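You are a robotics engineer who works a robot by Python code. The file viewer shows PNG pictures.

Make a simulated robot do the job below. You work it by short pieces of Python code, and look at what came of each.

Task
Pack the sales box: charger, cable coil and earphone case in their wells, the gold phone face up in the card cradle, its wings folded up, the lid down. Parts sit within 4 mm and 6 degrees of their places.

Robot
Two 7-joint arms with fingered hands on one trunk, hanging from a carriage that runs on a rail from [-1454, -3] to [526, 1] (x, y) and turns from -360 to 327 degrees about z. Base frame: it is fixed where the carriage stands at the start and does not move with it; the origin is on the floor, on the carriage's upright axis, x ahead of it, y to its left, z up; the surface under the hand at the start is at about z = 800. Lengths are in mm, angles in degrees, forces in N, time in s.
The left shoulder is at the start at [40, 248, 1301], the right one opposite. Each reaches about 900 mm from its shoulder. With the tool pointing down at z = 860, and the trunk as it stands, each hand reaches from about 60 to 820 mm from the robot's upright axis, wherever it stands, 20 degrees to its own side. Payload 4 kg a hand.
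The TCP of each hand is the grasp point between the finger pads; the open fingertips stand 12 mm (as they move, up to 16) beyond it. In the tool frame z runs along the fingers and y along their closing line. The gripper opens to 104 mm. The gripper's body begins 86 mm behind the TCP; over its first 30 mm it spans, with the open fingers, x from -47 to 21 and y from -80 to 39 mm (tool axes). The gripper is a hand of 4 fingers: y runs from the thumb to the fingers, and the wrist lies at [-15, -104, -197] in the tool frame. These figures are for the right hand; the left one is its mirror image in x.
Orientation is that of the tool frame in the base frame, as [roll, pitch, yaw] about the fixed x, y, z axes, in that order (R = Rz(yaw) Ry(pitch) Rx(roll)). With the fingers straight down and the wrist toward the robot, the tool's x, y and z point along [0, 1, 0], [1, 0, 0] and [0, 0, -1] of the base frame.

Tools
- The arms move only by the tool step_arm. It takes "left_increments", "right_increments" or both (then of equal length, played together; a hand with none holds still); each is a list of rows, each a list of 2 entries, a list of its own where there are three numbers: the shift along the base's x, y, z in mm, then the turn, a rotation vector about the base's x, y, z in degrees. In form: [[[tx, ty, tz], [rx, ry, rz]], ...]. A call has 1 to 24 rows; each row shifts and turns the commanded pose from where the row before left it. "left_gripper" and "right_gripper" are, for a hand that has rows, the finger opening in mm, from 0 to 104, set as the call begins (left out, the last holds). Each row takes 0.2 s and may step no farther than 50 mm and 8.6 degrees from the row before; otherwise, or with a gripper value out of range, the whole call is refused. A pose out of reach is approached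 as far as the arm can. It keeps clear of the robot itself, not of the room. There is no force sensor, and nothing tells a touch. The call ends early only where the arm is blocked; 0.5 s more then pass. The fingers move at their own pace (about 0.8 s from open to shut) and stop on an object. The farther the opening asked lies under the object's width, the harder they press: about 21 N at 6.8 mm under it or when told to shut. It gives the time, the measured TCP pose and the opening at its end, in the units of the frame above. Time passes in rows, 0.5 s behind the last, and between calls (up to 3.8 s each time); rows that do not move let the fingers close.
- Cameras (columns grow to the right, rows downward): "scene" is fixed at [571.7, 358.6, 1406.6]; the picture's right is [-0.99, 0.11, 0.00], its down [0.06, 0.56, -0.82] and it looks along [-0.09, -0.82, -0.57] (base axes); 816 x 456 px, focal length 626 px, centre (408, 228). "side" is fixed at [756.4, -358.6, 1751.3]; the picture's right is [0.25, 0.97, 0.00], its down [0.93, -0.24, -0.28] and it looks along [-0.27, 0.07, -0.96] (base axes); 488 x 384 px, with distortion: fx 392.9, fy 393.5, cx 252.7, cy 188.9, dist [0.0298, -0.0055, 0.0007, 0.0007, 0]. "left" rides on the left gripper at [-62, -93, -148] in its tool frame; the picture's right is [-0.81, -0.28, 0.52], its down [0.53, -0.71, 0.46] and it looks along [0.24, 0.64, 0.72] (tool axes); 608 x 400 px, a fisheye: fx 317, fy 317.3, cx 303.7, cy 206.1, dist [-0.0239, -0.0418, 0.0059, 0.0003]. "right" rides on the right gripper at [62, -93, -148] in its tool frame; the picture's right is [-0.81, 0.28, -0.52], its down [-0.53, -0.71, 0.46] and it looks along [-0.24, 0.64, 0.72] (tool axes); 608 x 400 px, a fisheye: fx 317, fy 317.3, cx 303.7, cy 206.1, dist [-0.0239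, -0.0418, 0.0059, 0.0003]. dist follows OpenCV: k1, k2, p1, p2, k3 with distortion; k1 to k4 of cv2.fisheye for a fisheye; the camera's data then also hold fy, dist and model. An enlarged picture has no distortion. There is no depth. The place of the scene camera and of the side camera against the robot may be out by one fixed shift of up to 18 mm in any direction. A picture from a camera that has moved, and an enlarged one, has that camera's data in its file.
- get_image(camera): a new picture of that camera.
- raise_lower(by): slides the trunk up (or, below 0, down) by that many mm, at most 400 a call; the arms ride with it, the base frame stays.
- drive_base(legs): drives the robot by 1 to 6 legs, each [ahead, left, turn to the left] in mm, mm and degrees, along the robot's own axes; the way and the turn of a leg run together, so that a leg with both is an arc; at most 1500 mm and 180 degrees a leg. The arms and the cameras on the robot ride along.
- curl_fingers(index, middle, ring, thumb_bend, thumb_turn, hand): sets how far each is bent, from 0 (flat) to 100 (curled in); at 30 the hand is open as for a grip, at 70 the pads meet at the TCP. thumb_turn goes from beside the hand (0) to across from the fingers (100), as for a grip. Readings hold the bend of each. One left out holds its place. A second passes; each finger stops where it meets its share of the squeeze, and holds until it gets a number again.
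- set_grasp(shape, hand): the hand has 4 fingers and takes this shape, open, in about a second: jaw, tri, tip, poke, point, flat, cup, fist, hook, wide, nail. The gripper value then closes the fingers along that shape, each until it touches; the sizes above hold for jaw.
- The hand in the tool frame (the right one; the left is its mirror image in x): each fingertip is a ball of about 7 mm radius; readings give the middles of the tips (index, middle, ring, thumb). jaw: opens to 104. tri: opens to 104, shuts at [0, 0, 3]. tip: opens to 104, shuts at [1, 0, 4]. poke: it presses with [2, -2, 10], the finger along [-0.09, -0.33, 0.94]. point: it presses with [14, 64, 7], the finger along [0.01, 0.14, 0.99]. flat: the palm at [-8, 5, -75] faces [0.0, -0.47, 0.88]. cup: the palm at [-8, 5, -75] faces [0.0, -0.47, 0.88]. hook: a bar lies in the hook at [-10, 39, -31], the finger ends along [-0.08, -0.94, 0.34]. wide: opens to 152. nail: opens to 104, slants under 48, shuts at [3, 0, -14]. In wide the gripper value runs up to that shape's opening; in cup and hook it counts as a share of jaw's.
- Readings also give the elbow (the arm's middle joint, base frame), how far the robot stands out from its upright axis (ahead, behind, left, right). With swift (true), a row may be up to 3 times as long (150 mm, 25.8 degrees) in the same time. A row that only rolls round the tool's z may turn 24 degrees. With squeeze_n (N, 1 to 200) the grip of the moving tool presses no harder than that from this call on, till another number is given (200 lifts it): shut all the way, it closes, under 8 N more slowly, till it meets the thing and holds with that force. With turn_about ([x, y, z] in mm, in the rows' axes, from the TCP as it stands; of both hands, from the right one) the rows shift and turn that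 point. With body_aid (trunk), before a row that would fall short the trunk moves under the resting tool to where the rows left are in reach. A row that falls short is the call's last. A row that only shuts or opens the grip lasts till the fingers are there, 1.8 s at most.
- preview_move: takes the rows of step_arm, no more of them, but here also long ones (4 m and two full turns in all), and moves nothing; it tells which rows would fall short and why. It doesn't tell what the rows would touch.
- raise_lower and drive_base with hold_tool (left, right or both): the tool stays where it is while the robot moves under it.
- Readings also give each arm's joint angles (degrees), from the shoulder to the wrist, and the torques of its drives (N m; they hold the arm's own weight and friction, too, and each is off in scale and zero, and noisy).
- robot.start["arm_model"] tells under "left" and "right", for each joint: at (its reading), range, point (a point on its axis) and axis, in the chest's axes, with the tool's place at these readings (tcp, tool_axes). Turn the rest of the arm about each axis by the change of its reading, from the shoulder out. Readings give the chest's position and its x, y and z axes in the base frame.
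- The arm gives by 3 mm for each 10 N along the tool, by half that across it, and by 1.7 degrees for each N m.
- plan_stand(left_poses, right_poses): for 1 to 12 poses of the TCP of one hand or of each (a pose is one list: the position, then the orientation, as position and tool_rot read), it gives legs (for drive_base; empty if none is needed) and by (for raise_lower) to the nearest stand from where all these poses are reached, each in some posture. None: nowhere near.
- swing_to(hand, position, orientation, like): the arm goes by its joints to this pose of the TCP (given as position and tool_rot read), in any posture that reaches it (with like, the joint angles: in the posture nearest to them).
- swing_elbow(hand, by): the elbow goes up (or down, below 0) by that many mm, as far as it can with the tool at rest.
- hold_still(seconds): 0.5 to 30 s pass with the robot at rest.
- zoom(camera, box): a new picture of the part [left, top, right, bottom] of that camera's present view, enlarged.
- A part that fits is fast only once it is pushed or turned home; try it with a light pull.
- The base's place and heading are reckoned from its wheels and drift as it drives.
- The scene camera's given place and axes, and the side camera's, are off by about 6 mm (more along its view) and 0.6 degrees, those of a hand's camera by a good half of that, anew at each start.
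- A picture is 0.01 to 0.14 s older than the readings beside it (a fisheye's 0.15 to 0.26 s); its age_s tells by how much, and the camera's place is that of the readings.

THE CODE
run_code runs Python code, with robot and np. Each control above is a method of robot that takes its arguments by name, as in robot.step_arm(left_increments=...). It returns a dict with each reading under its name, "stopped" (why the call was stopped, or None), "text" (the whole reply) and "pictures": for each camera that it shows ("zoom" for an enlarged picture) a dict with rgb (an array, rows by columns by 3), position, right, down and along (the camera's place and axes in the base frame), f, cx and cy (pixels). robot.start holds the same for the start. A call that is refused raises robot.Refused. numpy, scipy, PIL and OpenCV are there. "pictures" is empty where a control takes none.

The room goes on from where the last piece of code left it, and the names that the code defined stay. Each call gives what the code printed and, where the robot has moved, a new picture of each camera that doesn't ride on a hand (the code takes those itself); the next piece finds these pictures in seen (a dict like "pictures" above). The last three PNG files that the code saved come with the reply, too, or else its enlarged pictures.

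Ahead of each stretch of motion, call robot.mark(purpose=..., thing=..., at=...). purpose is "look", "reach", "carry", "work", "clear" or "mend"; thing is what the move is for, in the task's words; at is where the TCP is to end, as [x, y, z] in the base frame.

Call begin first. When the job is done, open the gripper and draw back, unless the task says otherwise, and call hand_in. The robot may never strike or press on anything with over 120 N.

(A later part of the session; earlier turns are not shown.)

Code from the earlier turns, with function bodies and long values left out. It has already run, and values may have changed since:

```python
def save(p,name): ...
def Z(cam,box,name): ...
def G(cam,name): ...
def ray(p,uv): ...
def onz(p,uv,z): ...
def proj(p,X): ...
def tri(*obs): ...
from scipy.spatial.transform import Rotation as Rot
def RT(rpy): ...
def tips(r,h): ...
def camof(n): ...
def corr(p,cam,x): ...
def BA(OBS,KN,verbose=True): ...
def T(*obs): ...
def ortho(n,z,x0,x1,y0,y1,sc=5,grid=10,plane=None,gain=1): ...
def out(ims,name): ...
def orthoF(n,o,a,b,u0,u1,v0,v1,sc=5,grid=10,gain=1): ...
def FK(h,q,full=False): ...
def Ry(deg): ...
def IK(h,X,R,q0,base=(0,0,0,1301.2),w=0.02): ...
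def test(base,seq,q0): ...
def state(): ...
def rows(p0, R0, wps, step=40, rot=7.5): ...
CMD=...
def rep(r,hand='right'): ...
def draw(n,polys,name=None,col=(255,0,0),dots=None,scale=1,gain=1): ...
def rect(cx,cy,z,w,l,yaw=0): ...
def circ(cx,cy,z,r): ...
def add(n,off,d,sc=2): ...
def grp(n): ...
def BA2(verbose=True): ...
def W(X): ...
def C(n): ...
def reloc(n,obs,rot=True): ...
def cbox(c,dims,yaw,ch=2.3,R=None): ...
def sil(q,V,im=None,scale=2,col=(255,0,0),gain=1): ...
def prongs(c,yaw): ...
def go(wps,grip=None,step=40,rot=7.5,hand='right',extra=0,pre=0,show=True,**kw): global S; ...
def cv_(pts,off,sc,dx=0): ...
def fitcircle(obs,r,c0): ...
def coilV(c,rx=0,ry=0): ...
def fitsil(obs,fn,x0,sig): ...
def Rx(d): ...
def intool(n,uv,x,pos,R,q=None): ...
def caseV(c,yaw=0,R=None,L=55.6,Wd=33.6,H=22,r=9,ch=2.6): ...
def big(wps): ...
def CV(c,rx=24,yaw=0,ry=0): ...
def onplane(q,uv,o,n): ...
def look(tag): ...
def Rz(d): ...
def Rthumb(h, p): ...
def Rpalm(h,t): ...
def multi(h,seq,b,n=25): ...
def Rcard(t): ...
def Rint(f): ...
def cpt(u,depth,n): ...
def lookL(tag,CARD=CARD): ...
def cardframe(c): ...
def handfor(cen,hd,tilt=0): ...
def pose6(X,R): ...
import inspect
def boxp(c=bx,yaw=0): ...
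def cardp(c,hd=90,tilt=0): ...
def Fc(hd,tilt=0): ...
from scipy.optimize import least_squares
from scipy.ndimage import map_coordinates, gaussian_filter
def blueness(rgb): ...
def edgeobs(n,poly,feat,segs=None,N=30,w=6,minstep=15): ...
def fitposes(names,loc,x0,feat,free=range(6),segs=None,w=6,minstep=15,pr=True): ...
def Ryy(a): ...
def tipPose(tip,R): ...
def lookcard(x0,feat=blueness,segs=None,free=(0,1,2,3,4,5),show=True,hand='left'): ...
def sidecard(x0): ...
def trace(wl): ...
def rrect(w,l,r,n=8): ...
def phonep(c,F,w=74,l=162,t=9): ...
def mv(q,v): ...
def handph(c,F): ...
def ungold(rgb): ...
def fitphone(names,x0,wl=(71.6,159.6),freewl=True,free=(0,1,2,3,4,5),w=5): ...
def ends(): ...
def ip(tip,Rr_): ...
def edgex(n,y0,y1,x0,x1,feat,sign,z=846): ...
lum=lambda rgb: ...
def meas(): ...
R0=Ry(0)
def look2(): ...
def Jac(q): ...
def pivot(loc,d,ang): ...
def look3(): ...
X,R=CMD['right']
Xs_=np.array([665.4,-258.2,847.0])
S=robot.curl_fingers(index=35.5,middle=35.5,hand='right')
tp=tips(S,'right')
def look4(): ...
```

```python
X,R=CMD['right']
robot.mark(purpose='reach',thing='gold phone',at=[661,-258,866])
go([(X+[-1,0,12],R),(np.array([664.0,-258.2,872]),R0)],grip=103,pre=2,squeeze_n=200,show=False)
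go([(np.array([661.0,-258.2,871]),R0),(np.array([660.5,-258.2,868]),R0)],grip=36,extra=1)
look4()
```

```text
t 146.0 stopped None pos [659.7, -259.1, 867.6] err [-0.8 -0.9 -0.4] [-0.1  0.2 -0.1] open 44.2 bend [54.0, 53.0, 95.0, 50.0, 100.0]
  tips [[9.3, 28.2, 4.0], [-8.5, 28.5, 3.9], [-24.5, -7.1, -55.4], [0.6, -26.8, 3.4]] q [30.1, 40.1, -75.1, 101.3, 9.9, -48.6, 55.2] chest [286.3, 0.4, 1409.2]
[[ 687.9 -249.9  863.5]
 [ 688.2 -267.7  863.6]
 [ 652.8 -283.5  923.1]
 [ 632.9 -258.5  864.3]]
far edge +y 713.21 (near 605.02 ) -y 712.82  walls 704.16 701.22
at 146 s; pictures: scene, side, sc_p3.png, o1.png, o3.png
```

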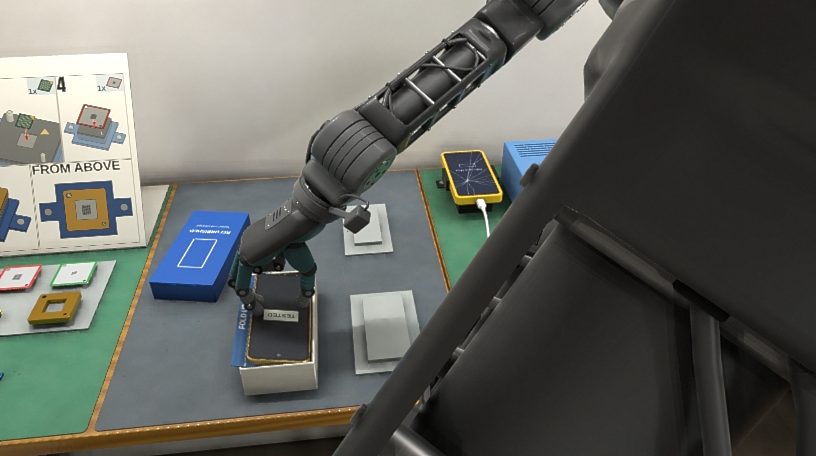

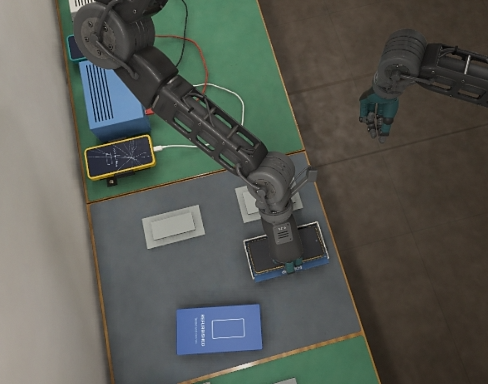

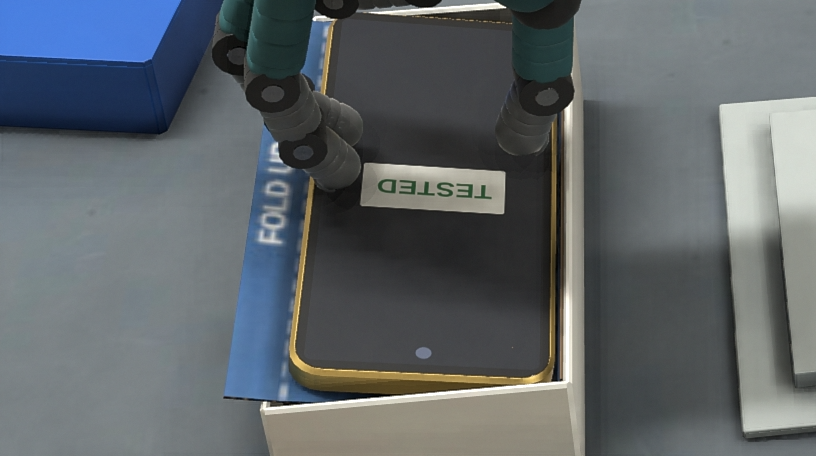

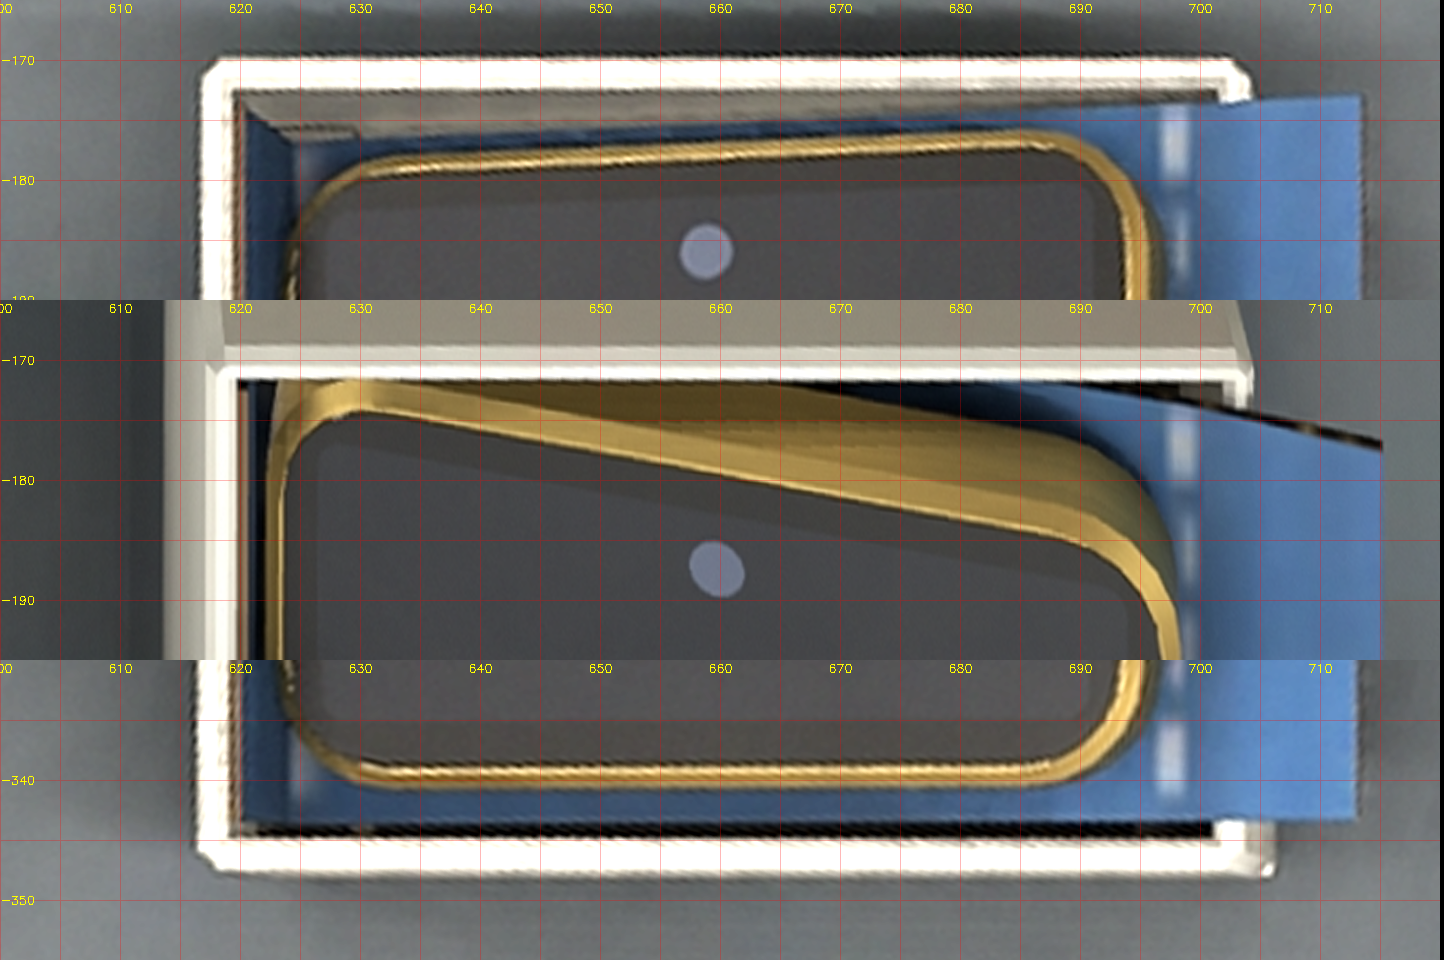

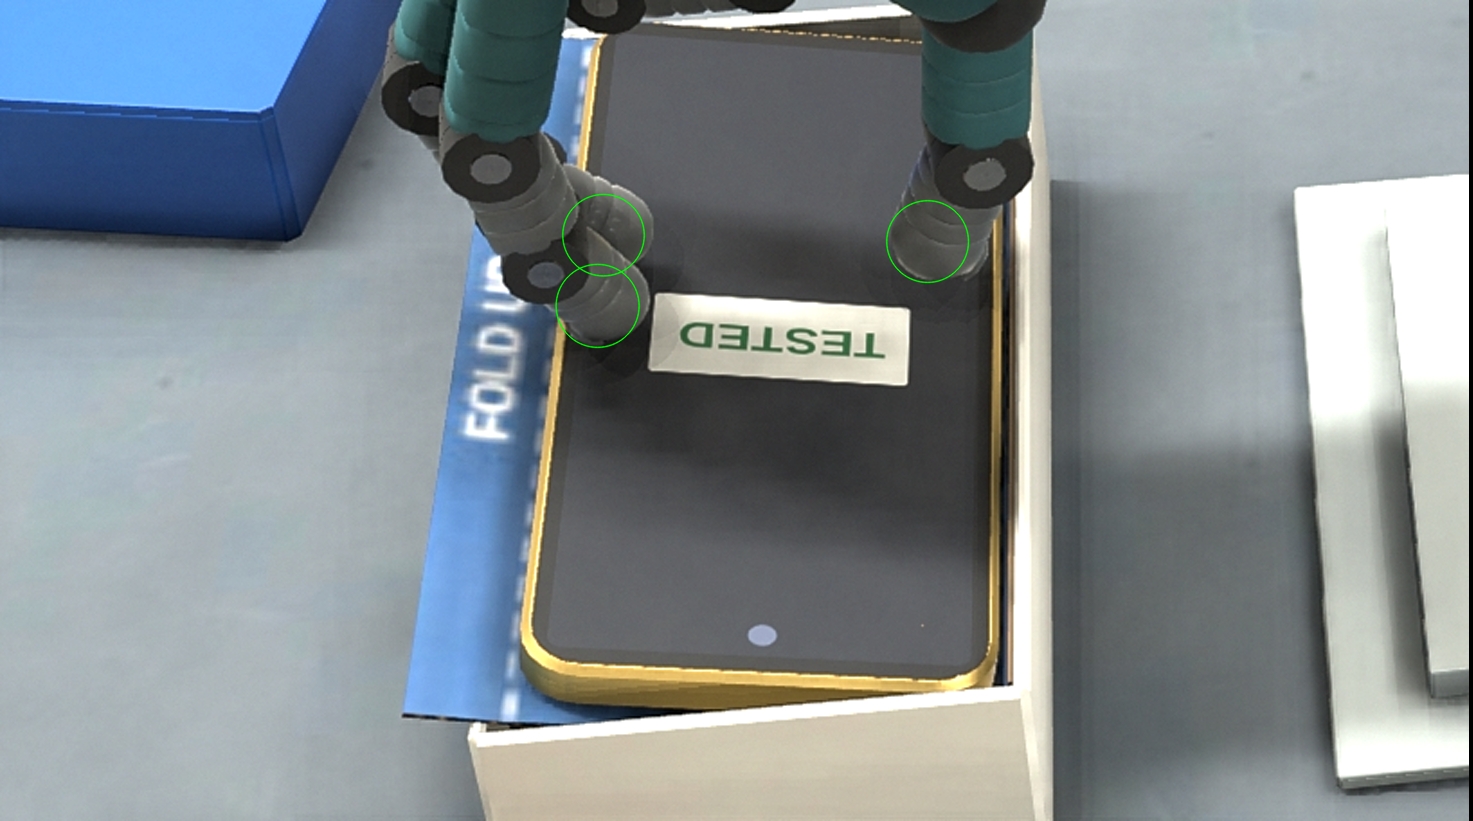

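```python
X,R=CMD['right']
robot.mark(purpose='work',thing='gold phone and card cradle',at=[659,-258,851])
go([(X+[0,0,-3],R),(X+[-3,0,-12],R,2.5)])
look4()
```

```text
t 147.6 stopped None pos [659.7, -259.2, 861.5] err [ 2.2 -1.   5.5] [ 0.2 -0.9 -0. ] open 35.9 bend [58.0, 57.0, 95.0, 56.0, 100.0]
  tips [[8.2, 23.4, 3.5], [-8.6, 25.3, 2.9], [-24.8, -6.9, -54.9], [0.2, -24.7, 3.7]] q [29.1, 39.9, -74.8, 100.3, 8.2, -47.0, 56.0] chest [286.7, 0.1, 1409.3]
[[ 683.2 -251.   858.4]
 [ 685.  -267.8  859. ]
 [ 651.9 -284.2  916.2]
 [ 635.1 -259.   857.4]]
far edge +y 712.19 (near 609.65 ) -y 711.82  walls 704.62 701.67
at 148 s; pictures: scene, side, sc_p3.png, o1.png, o3.png
```

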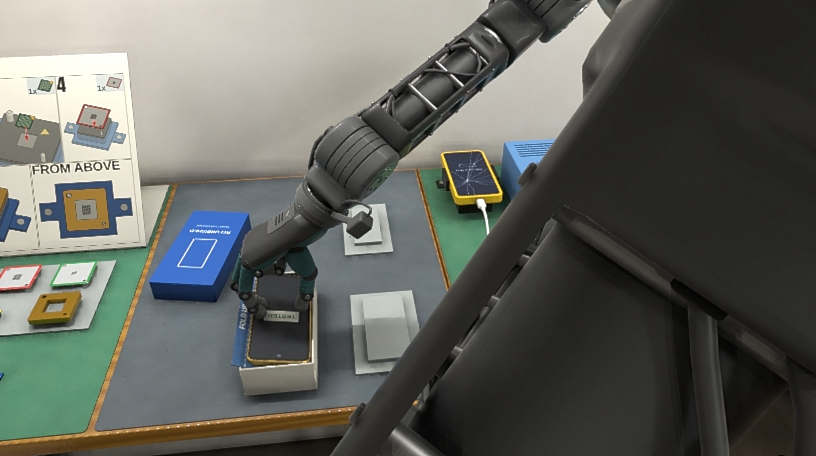

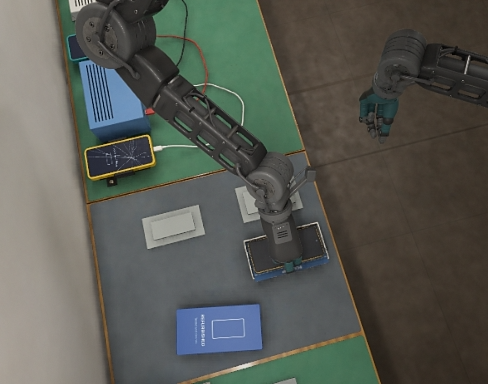

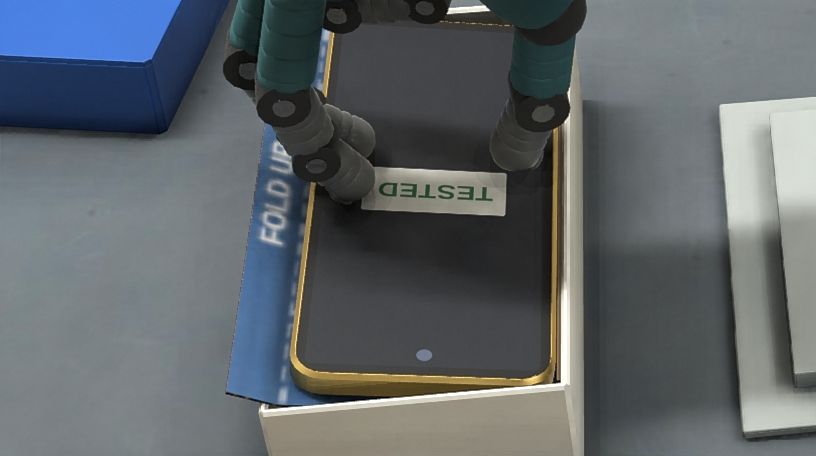

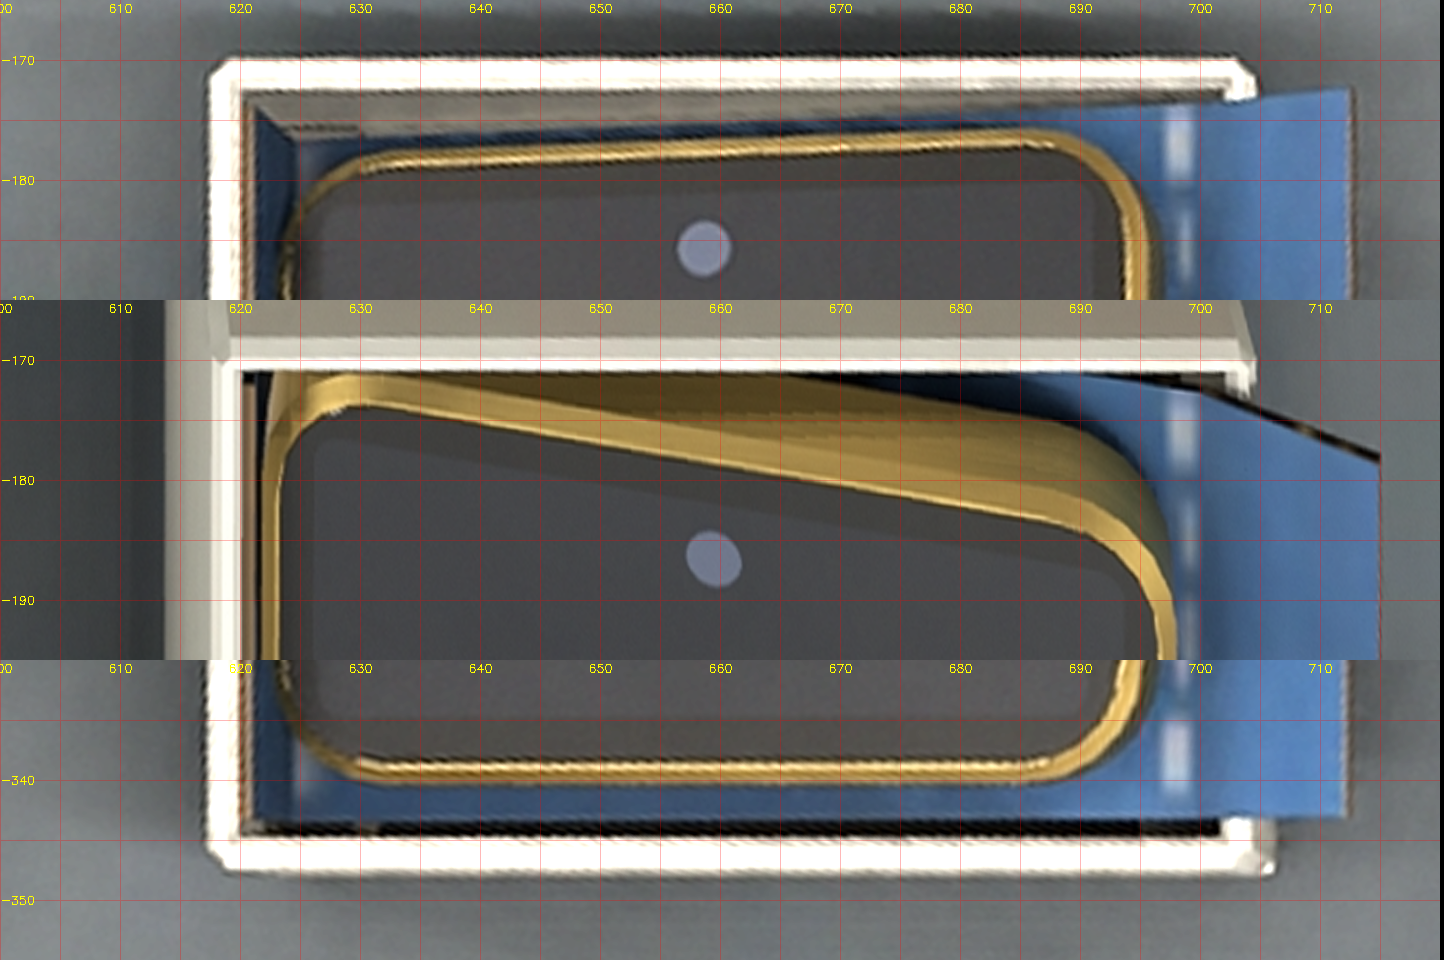

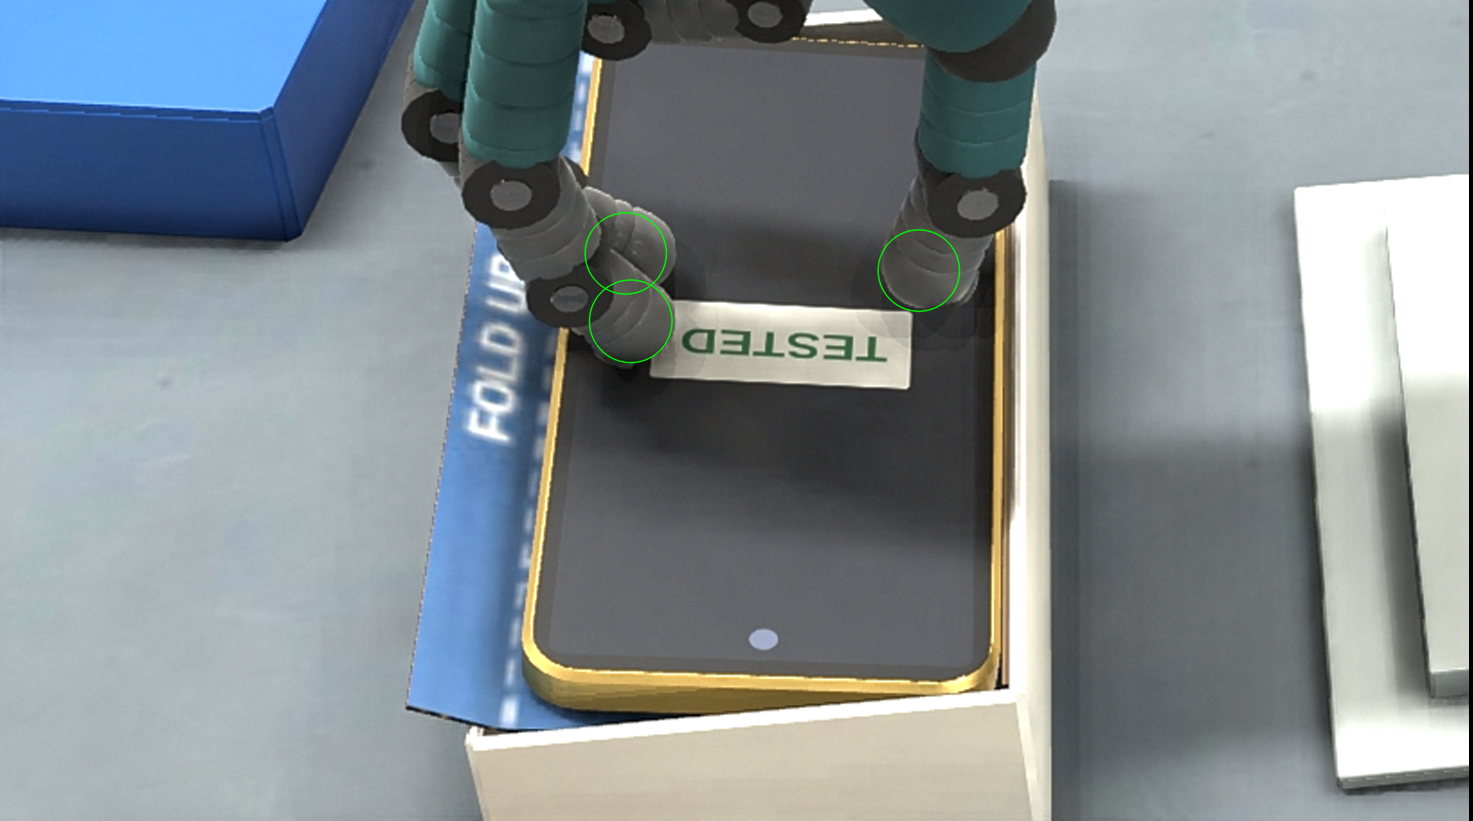

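```python
X,R=CMD['right']
go([(X+[0,0,-6],R,3)])
look4()
```

```text
t 149.0 stopped None pos [657.1, -259.6, 851.2] err [-0.4 -1.4  1.2] [-0.  -0.3 -0.2] open 37.4 bend [53.0, 55.0, 95.0, 56.0, 100.0]
  tips [[8.8, 28.5, 4.1], [-7.7, 25.7, 4.4], [-24.8, -6.9, -54.9], [0.2, -24.7, 3.7]] q [28.7, 39.3, -75.0, 98.8, 7.9, -46.2, 55.9] chest [286.5, 0.2, 1409.1]
[[ 685.7 -250.9  847.2]
 [ 682.8 -267.4  846.9]
 [ 649.8 -284.4  906.1]
 [ 632.4 -259.3  847.4]]
far edge +y 710.66 (near 603.28 ) -y 711.93  walls 705.07 701.8
at 149 s; pictures: scene, side, sc_p3.png, o1.png, o3.png
```

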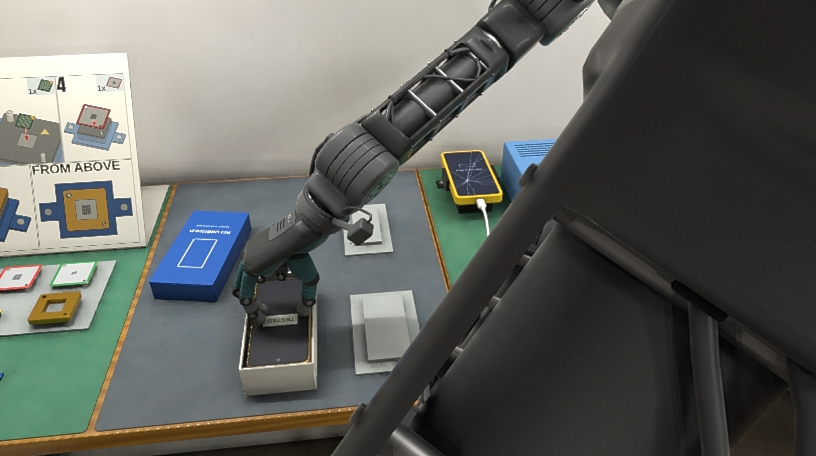

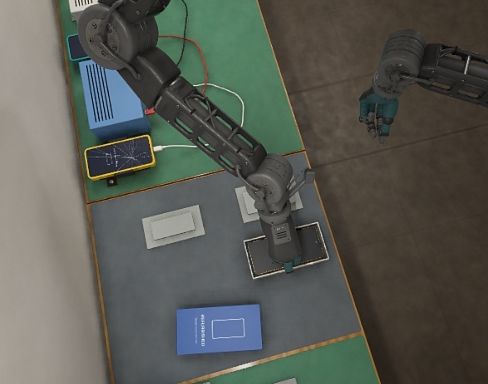

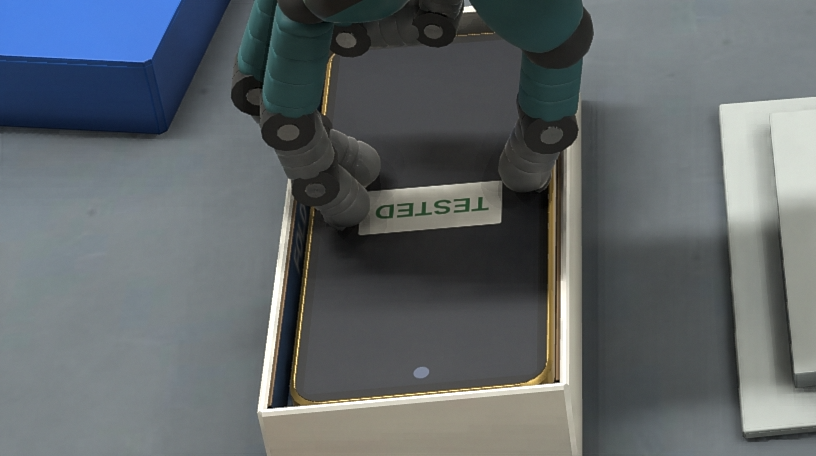

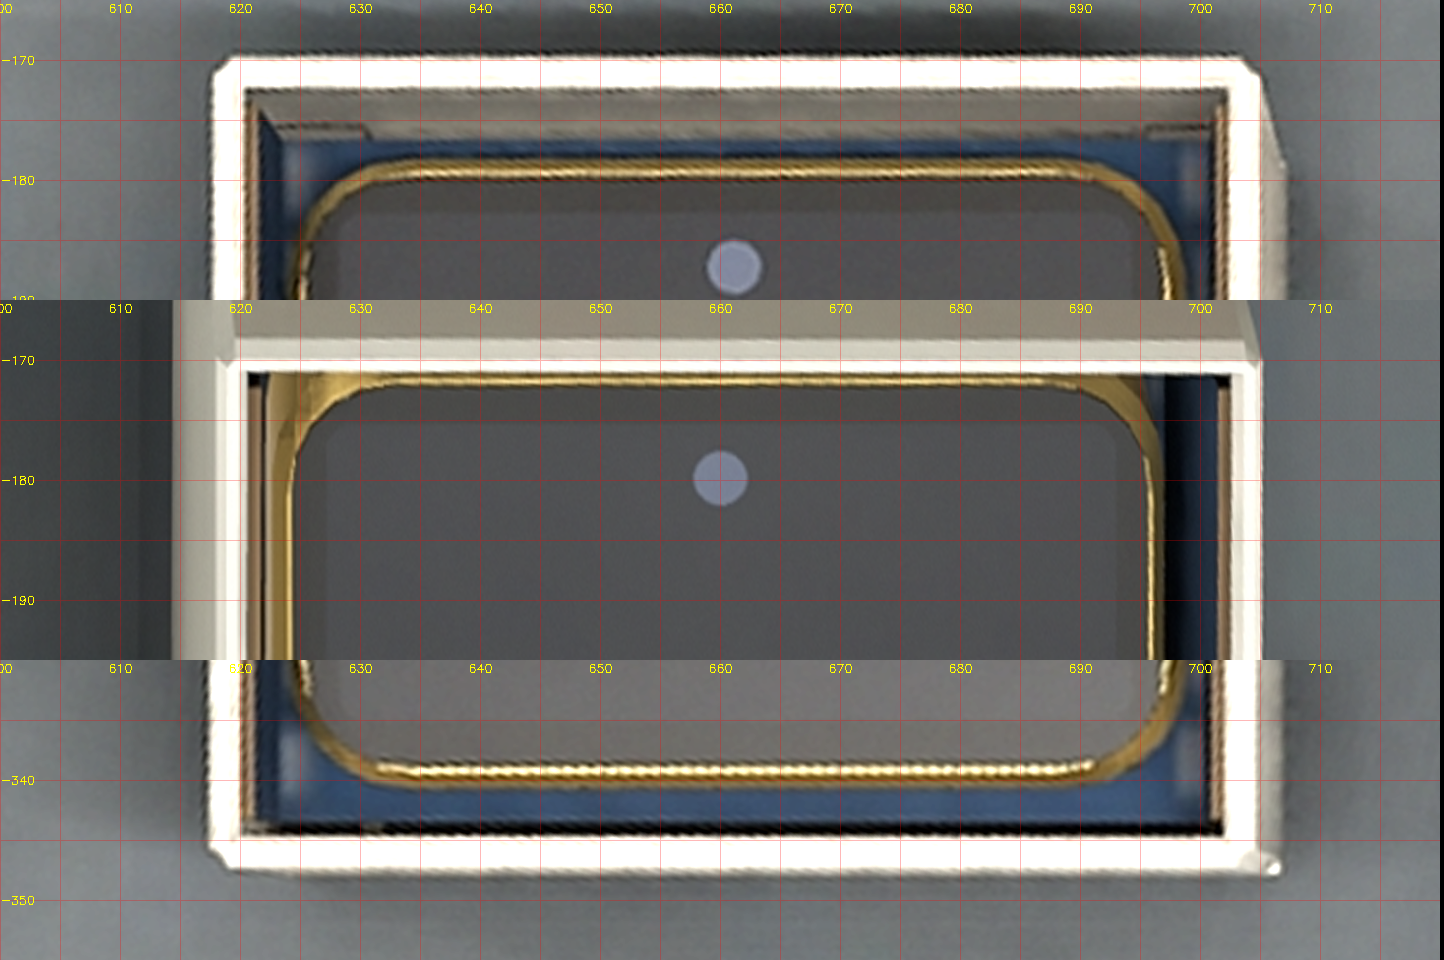

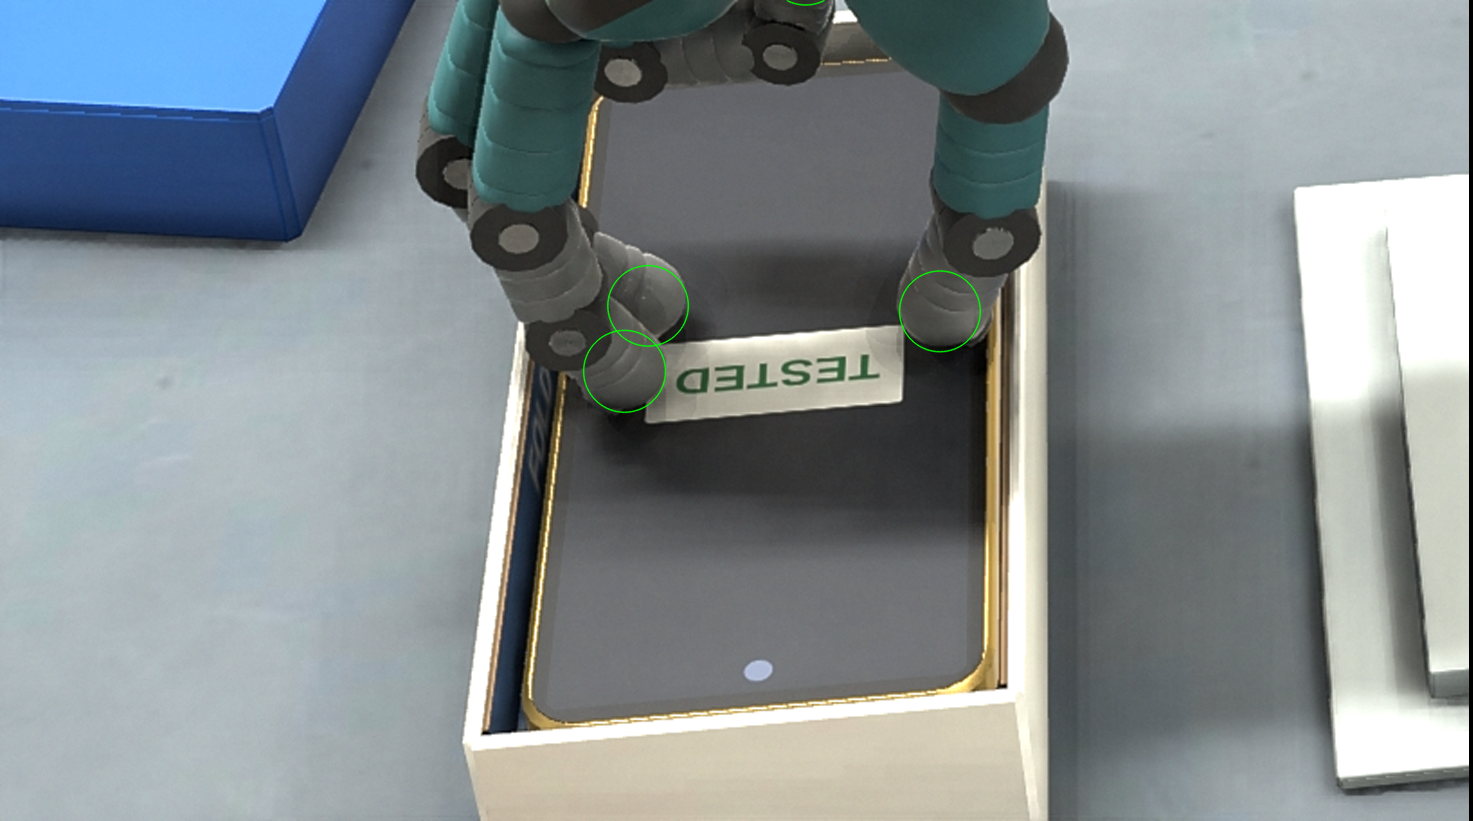

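```python
Z('scene',[200,235,360,400],'sc_p2');Z('side',[232,202,342,292],'sd_p2')
xp,pl=fitphone(['sc_p2','sd_p2'],[660.7,-258.9,840,0,0,0],wl=(71.5,160.15),freewl=False,w=8)
Z('scene',[130,200,270,310],'sc_l1');Z('side',[165,285,275,370],'sd_l1')
lid=lambda c,yaw,z=832.5,w=92,l=182:[rect(c[0],c[1],z,w,l,yaw),rect(c[0],c[1],800,w,l,yaw)]
out([draw('sc_l1',lid((787,-444),-10.8),scale=1.8)[:,200:1200],draw('sd_l1',lid((787,-444),-10.8),scale=2)],'o1.png')
```

```text
[ 660.77 -258.58  839.73    0.22   -0.43   -0.1    71.5   160.15] n 232 med 0.27 sd [0.03 0.03 0.09 0.06 0.19 0.04]
at 149 s; pictures: sc_l1.png, sd_l1.png, o1.png
```

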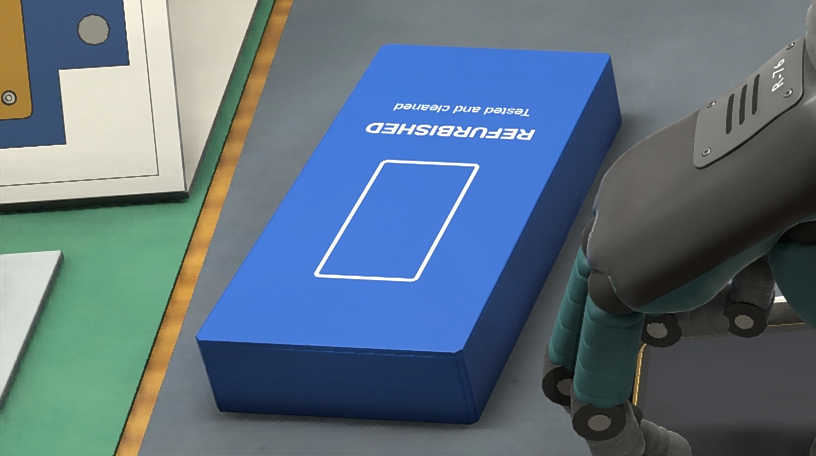

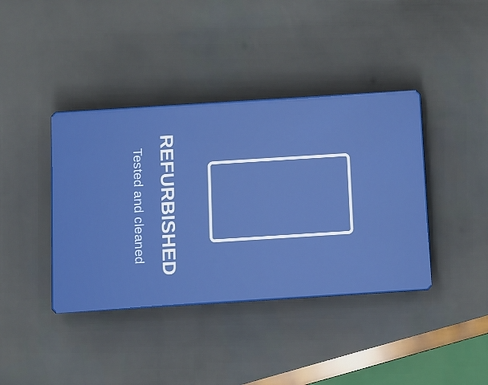

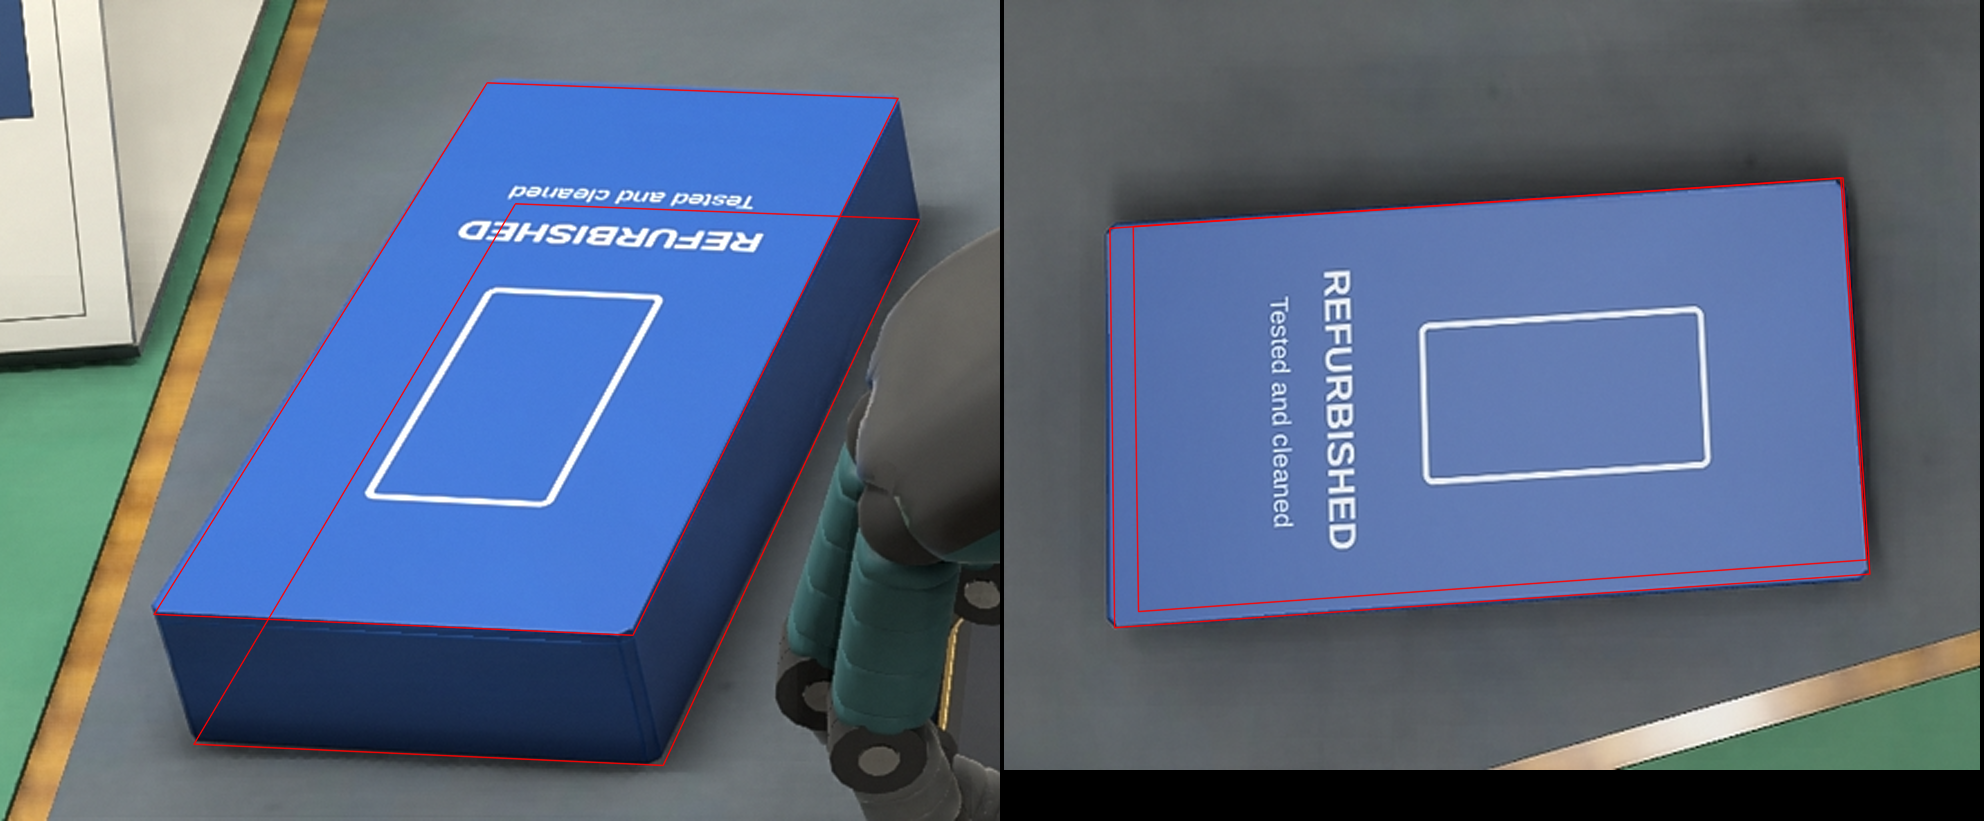

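```python
def segobs(n,segs,feat,cen,N=24,w=6,minstep=10,tr=(0.06,0.94)):
    q=C(n); im=gaussian_filter(feat(q['rgb']),0.6); obs=[]; c2=proj(q,cen)[0]
    for i,(A,B) in segs.items():
        uv=proj(q,np.array([A,B])); d=uv[1]-uv[0]; n0=np.array([d[1],-d[0]]); n0/=np.linalg.norm(n0)
        if n0@(uv.mean(0)-c2)<0: n0=-n0
        for t in np.linspace(*tr,max(6,int(N*np.linalg.norm(B-A)/120))):
            p=proj(q,A*(1-t)+B*t)[0]
            if not(8<p[0]<im.shape[1]-8 and 8<p[1]<im.shape[0]-8): continue
            s=np.arange(-w,w+.01,0.25); pr=map_coordinates(im,[p[1]+s*n0[1],p[0]+s*n0[0]],order=1,mode='nearest')
            g=-np.gradient(pr); k=np.argmax(g)
            if pr[max(k-8,0)]-pr[min(k+8,len(s)-1)]<minstep or k<3 or k>len(s)-4: continue
            kk=slice(k-3,k+4); ww=np.clip(g[kk],0,None); obs.append((q,i,t,p+(s[kk]*ww).sum()/ww.sum()*n0,n0))
    return obs
def hue(rgb):
    a=gaussian_filter(np.asarray(rgb).astype(float),(0.3,0.3,0)); return np.minimum(a[...,2]-a[...,0],1e9)
def lidV(x):
    # x: cx,cy,ztop,rx,ry,yaw,w,l,h ; corners 0..3 top (ch below), 4..7 bottom
    F=Rot.from_euler('xy',x[3:5],degrees=True).as_matrix()@Rz(x[5])
    return x[:3]+np.vstack([rect(0,0,-0.6,x[6],x[7]),rect(0,0,-x[8],x[6],x[7])])@F.T
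def fitlid(views,x0,free,w=7,feat=hue,minstep=10):
    x=np.array(x0,float); free=list(free)
    for it in range(3):
        V=lidV(x); obs=[]
        for n,es in views.items(): obs+=segobs(n,{e:(V[e[0]],V[e[1]]) for e in es},feat,V.mean(0),w=w if it==0 else 4,minstep=minstep)
        def res(v):
            y=x.copy(); y[free]=v; V=lidV(y)
            return np.array([(proj(q,V[e[0]]*(1-t)+V[e[1]]*t)[0]-p)@nn for q,e,t,p,nn in obs])
        r=least_squares(res,x[free],loss='soft_l1',f_scale=0.3); x[free]=r.x
    sd=np.sqrt(np.diag(np.linalg.inv(r.jac.T@r.jac)))*0.4
    print(x.round(2),'n',len(obs),'med',np.median(abs(r.fun)).round(2),'sd',sd.round(2))
    return x
xl=fitlid({'sc_l1':[(0,1),(1,2),(6,7),(7,4)],'sd_l1':[(0,1),(1,2),(2,3),(3,0)]},[787,-444,832.7,0,0,-11,93,183,32.5],free=[0,1,2,5,6,7,8])
V=lidV(xl)
out([draw('sc_l1',[V[:4],V[4:]],scale=1.8)[:,200:1200],draw('sd_l1',[V[:4]],scale=2)],'o1.png')
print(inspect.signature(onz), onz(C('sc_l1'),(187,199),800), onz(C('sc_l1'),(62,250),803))
```

```text
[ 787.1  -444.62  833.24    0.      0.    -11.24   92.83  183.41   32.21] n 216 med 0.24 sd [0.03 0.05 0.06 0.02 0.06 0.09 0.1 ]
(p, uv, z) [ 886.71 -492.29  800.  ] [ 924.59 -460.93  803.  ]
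at 149 s; pictures: o1.png
```

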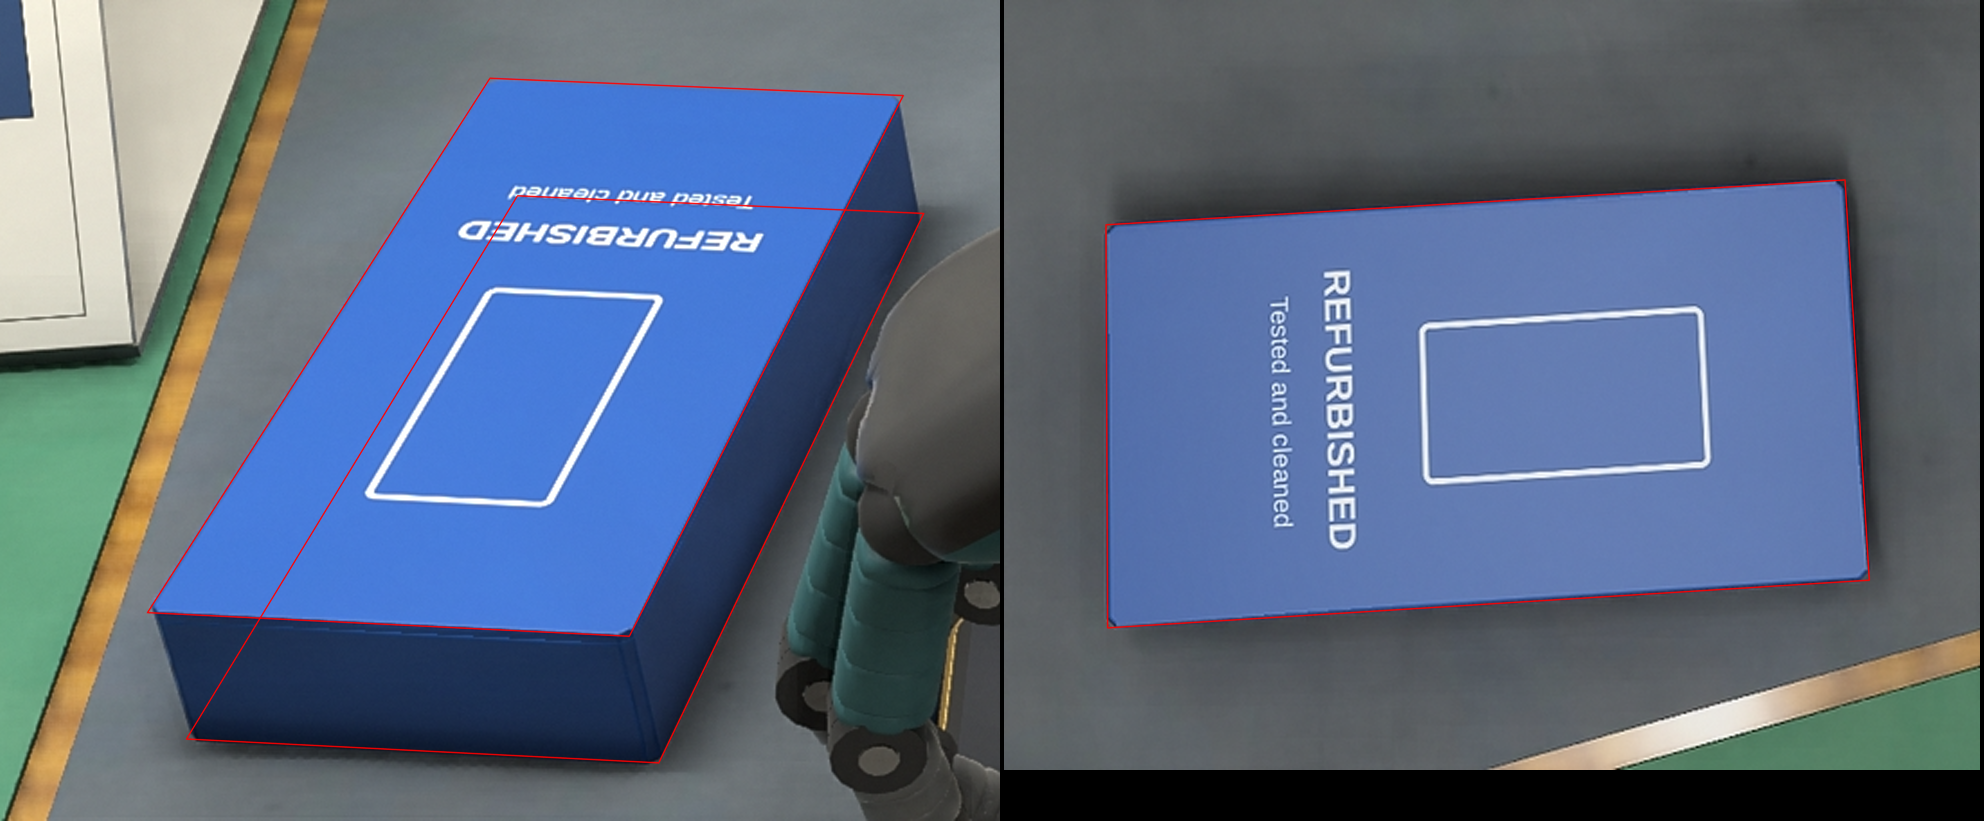

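```python
X,R=CMD['right']
Rl=Ry(-11.24); Xl=np.array([787.6,-443.6,828.0])
w1=[(X+[0,0,20],R)]
w2=[(np.array([700,-315,885.]),Ry(-4)),(Xl+[-12,18,50],Rl),(Xl+[0,0,32],Rl),(Xl+[0,0,20],Rl)]
print(robot.preview_move(right_increments=rows(X,R,w1+w2+[(Xl,Rl)],45))['text'])
robot.mark(purpose='clear',thing='gold phone',at=w1[0][0].round(0).tolist())
go(w1,step=10,show=False)
robot.mark(purpose='reach',thing='lid',at=Xl.round(0).tolist())
go(w2,grip=104,step=45)
tp=tips(S,'right'); Fl=Rz(-11.24); print(((tp-xl[:3])@Fl).round(1))
Z('scene',[120,180,280,310],'sc_l2');Z('side',[165,285,275,370],'sd_l2')
Z('scene',[200,255,360,400],'sc_x1');Z('side',[232,202,342,292],'sd_x1')
out([draw('sc_l2',[V[:4]],dots=tp,scale=1.6)[:,200:1100],draw('sd_l2',[V[:4]],dots=tp,scale=2)],'o1.png')
```

```text
every row is in reach
right fingertips at the last pose, as now bent (base frame): [[816.0, -441.0, 823.0], [811.0, -458.0, 823.0], [775.0, -468.0, 882.0], [762.0, -440.0, 824.0]]
t 151.9 stopped None pos [788.2, -445.2, 846.5] err [ 0.6 -1.6 -1.5] [-0. -0.  0.] open 102.4 bend [33.0, 30.0, 95.0, 30.0, 97.0]
  tips [[8.5, 53.2, 4.3], [-8.3, 58.8, 3.6], [-24.8, -6.9, -54.9], [0.4, -59.1, 1.9]] q [44.6, 30.9, -72.7, 60.1, 37.2, -31.2, 34.6] chest [286.2, -0.3, 1411.8]
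[[ 54.4   8.2   9. ]
 [ 60.   -8.6   9.7]
 [ -5.7 -25.2  68.2]
 [-57.9   0.   11.4]]
at 152 s; pictures: scene, side, sc_x1.png, sd_x1.png, o1.png
```

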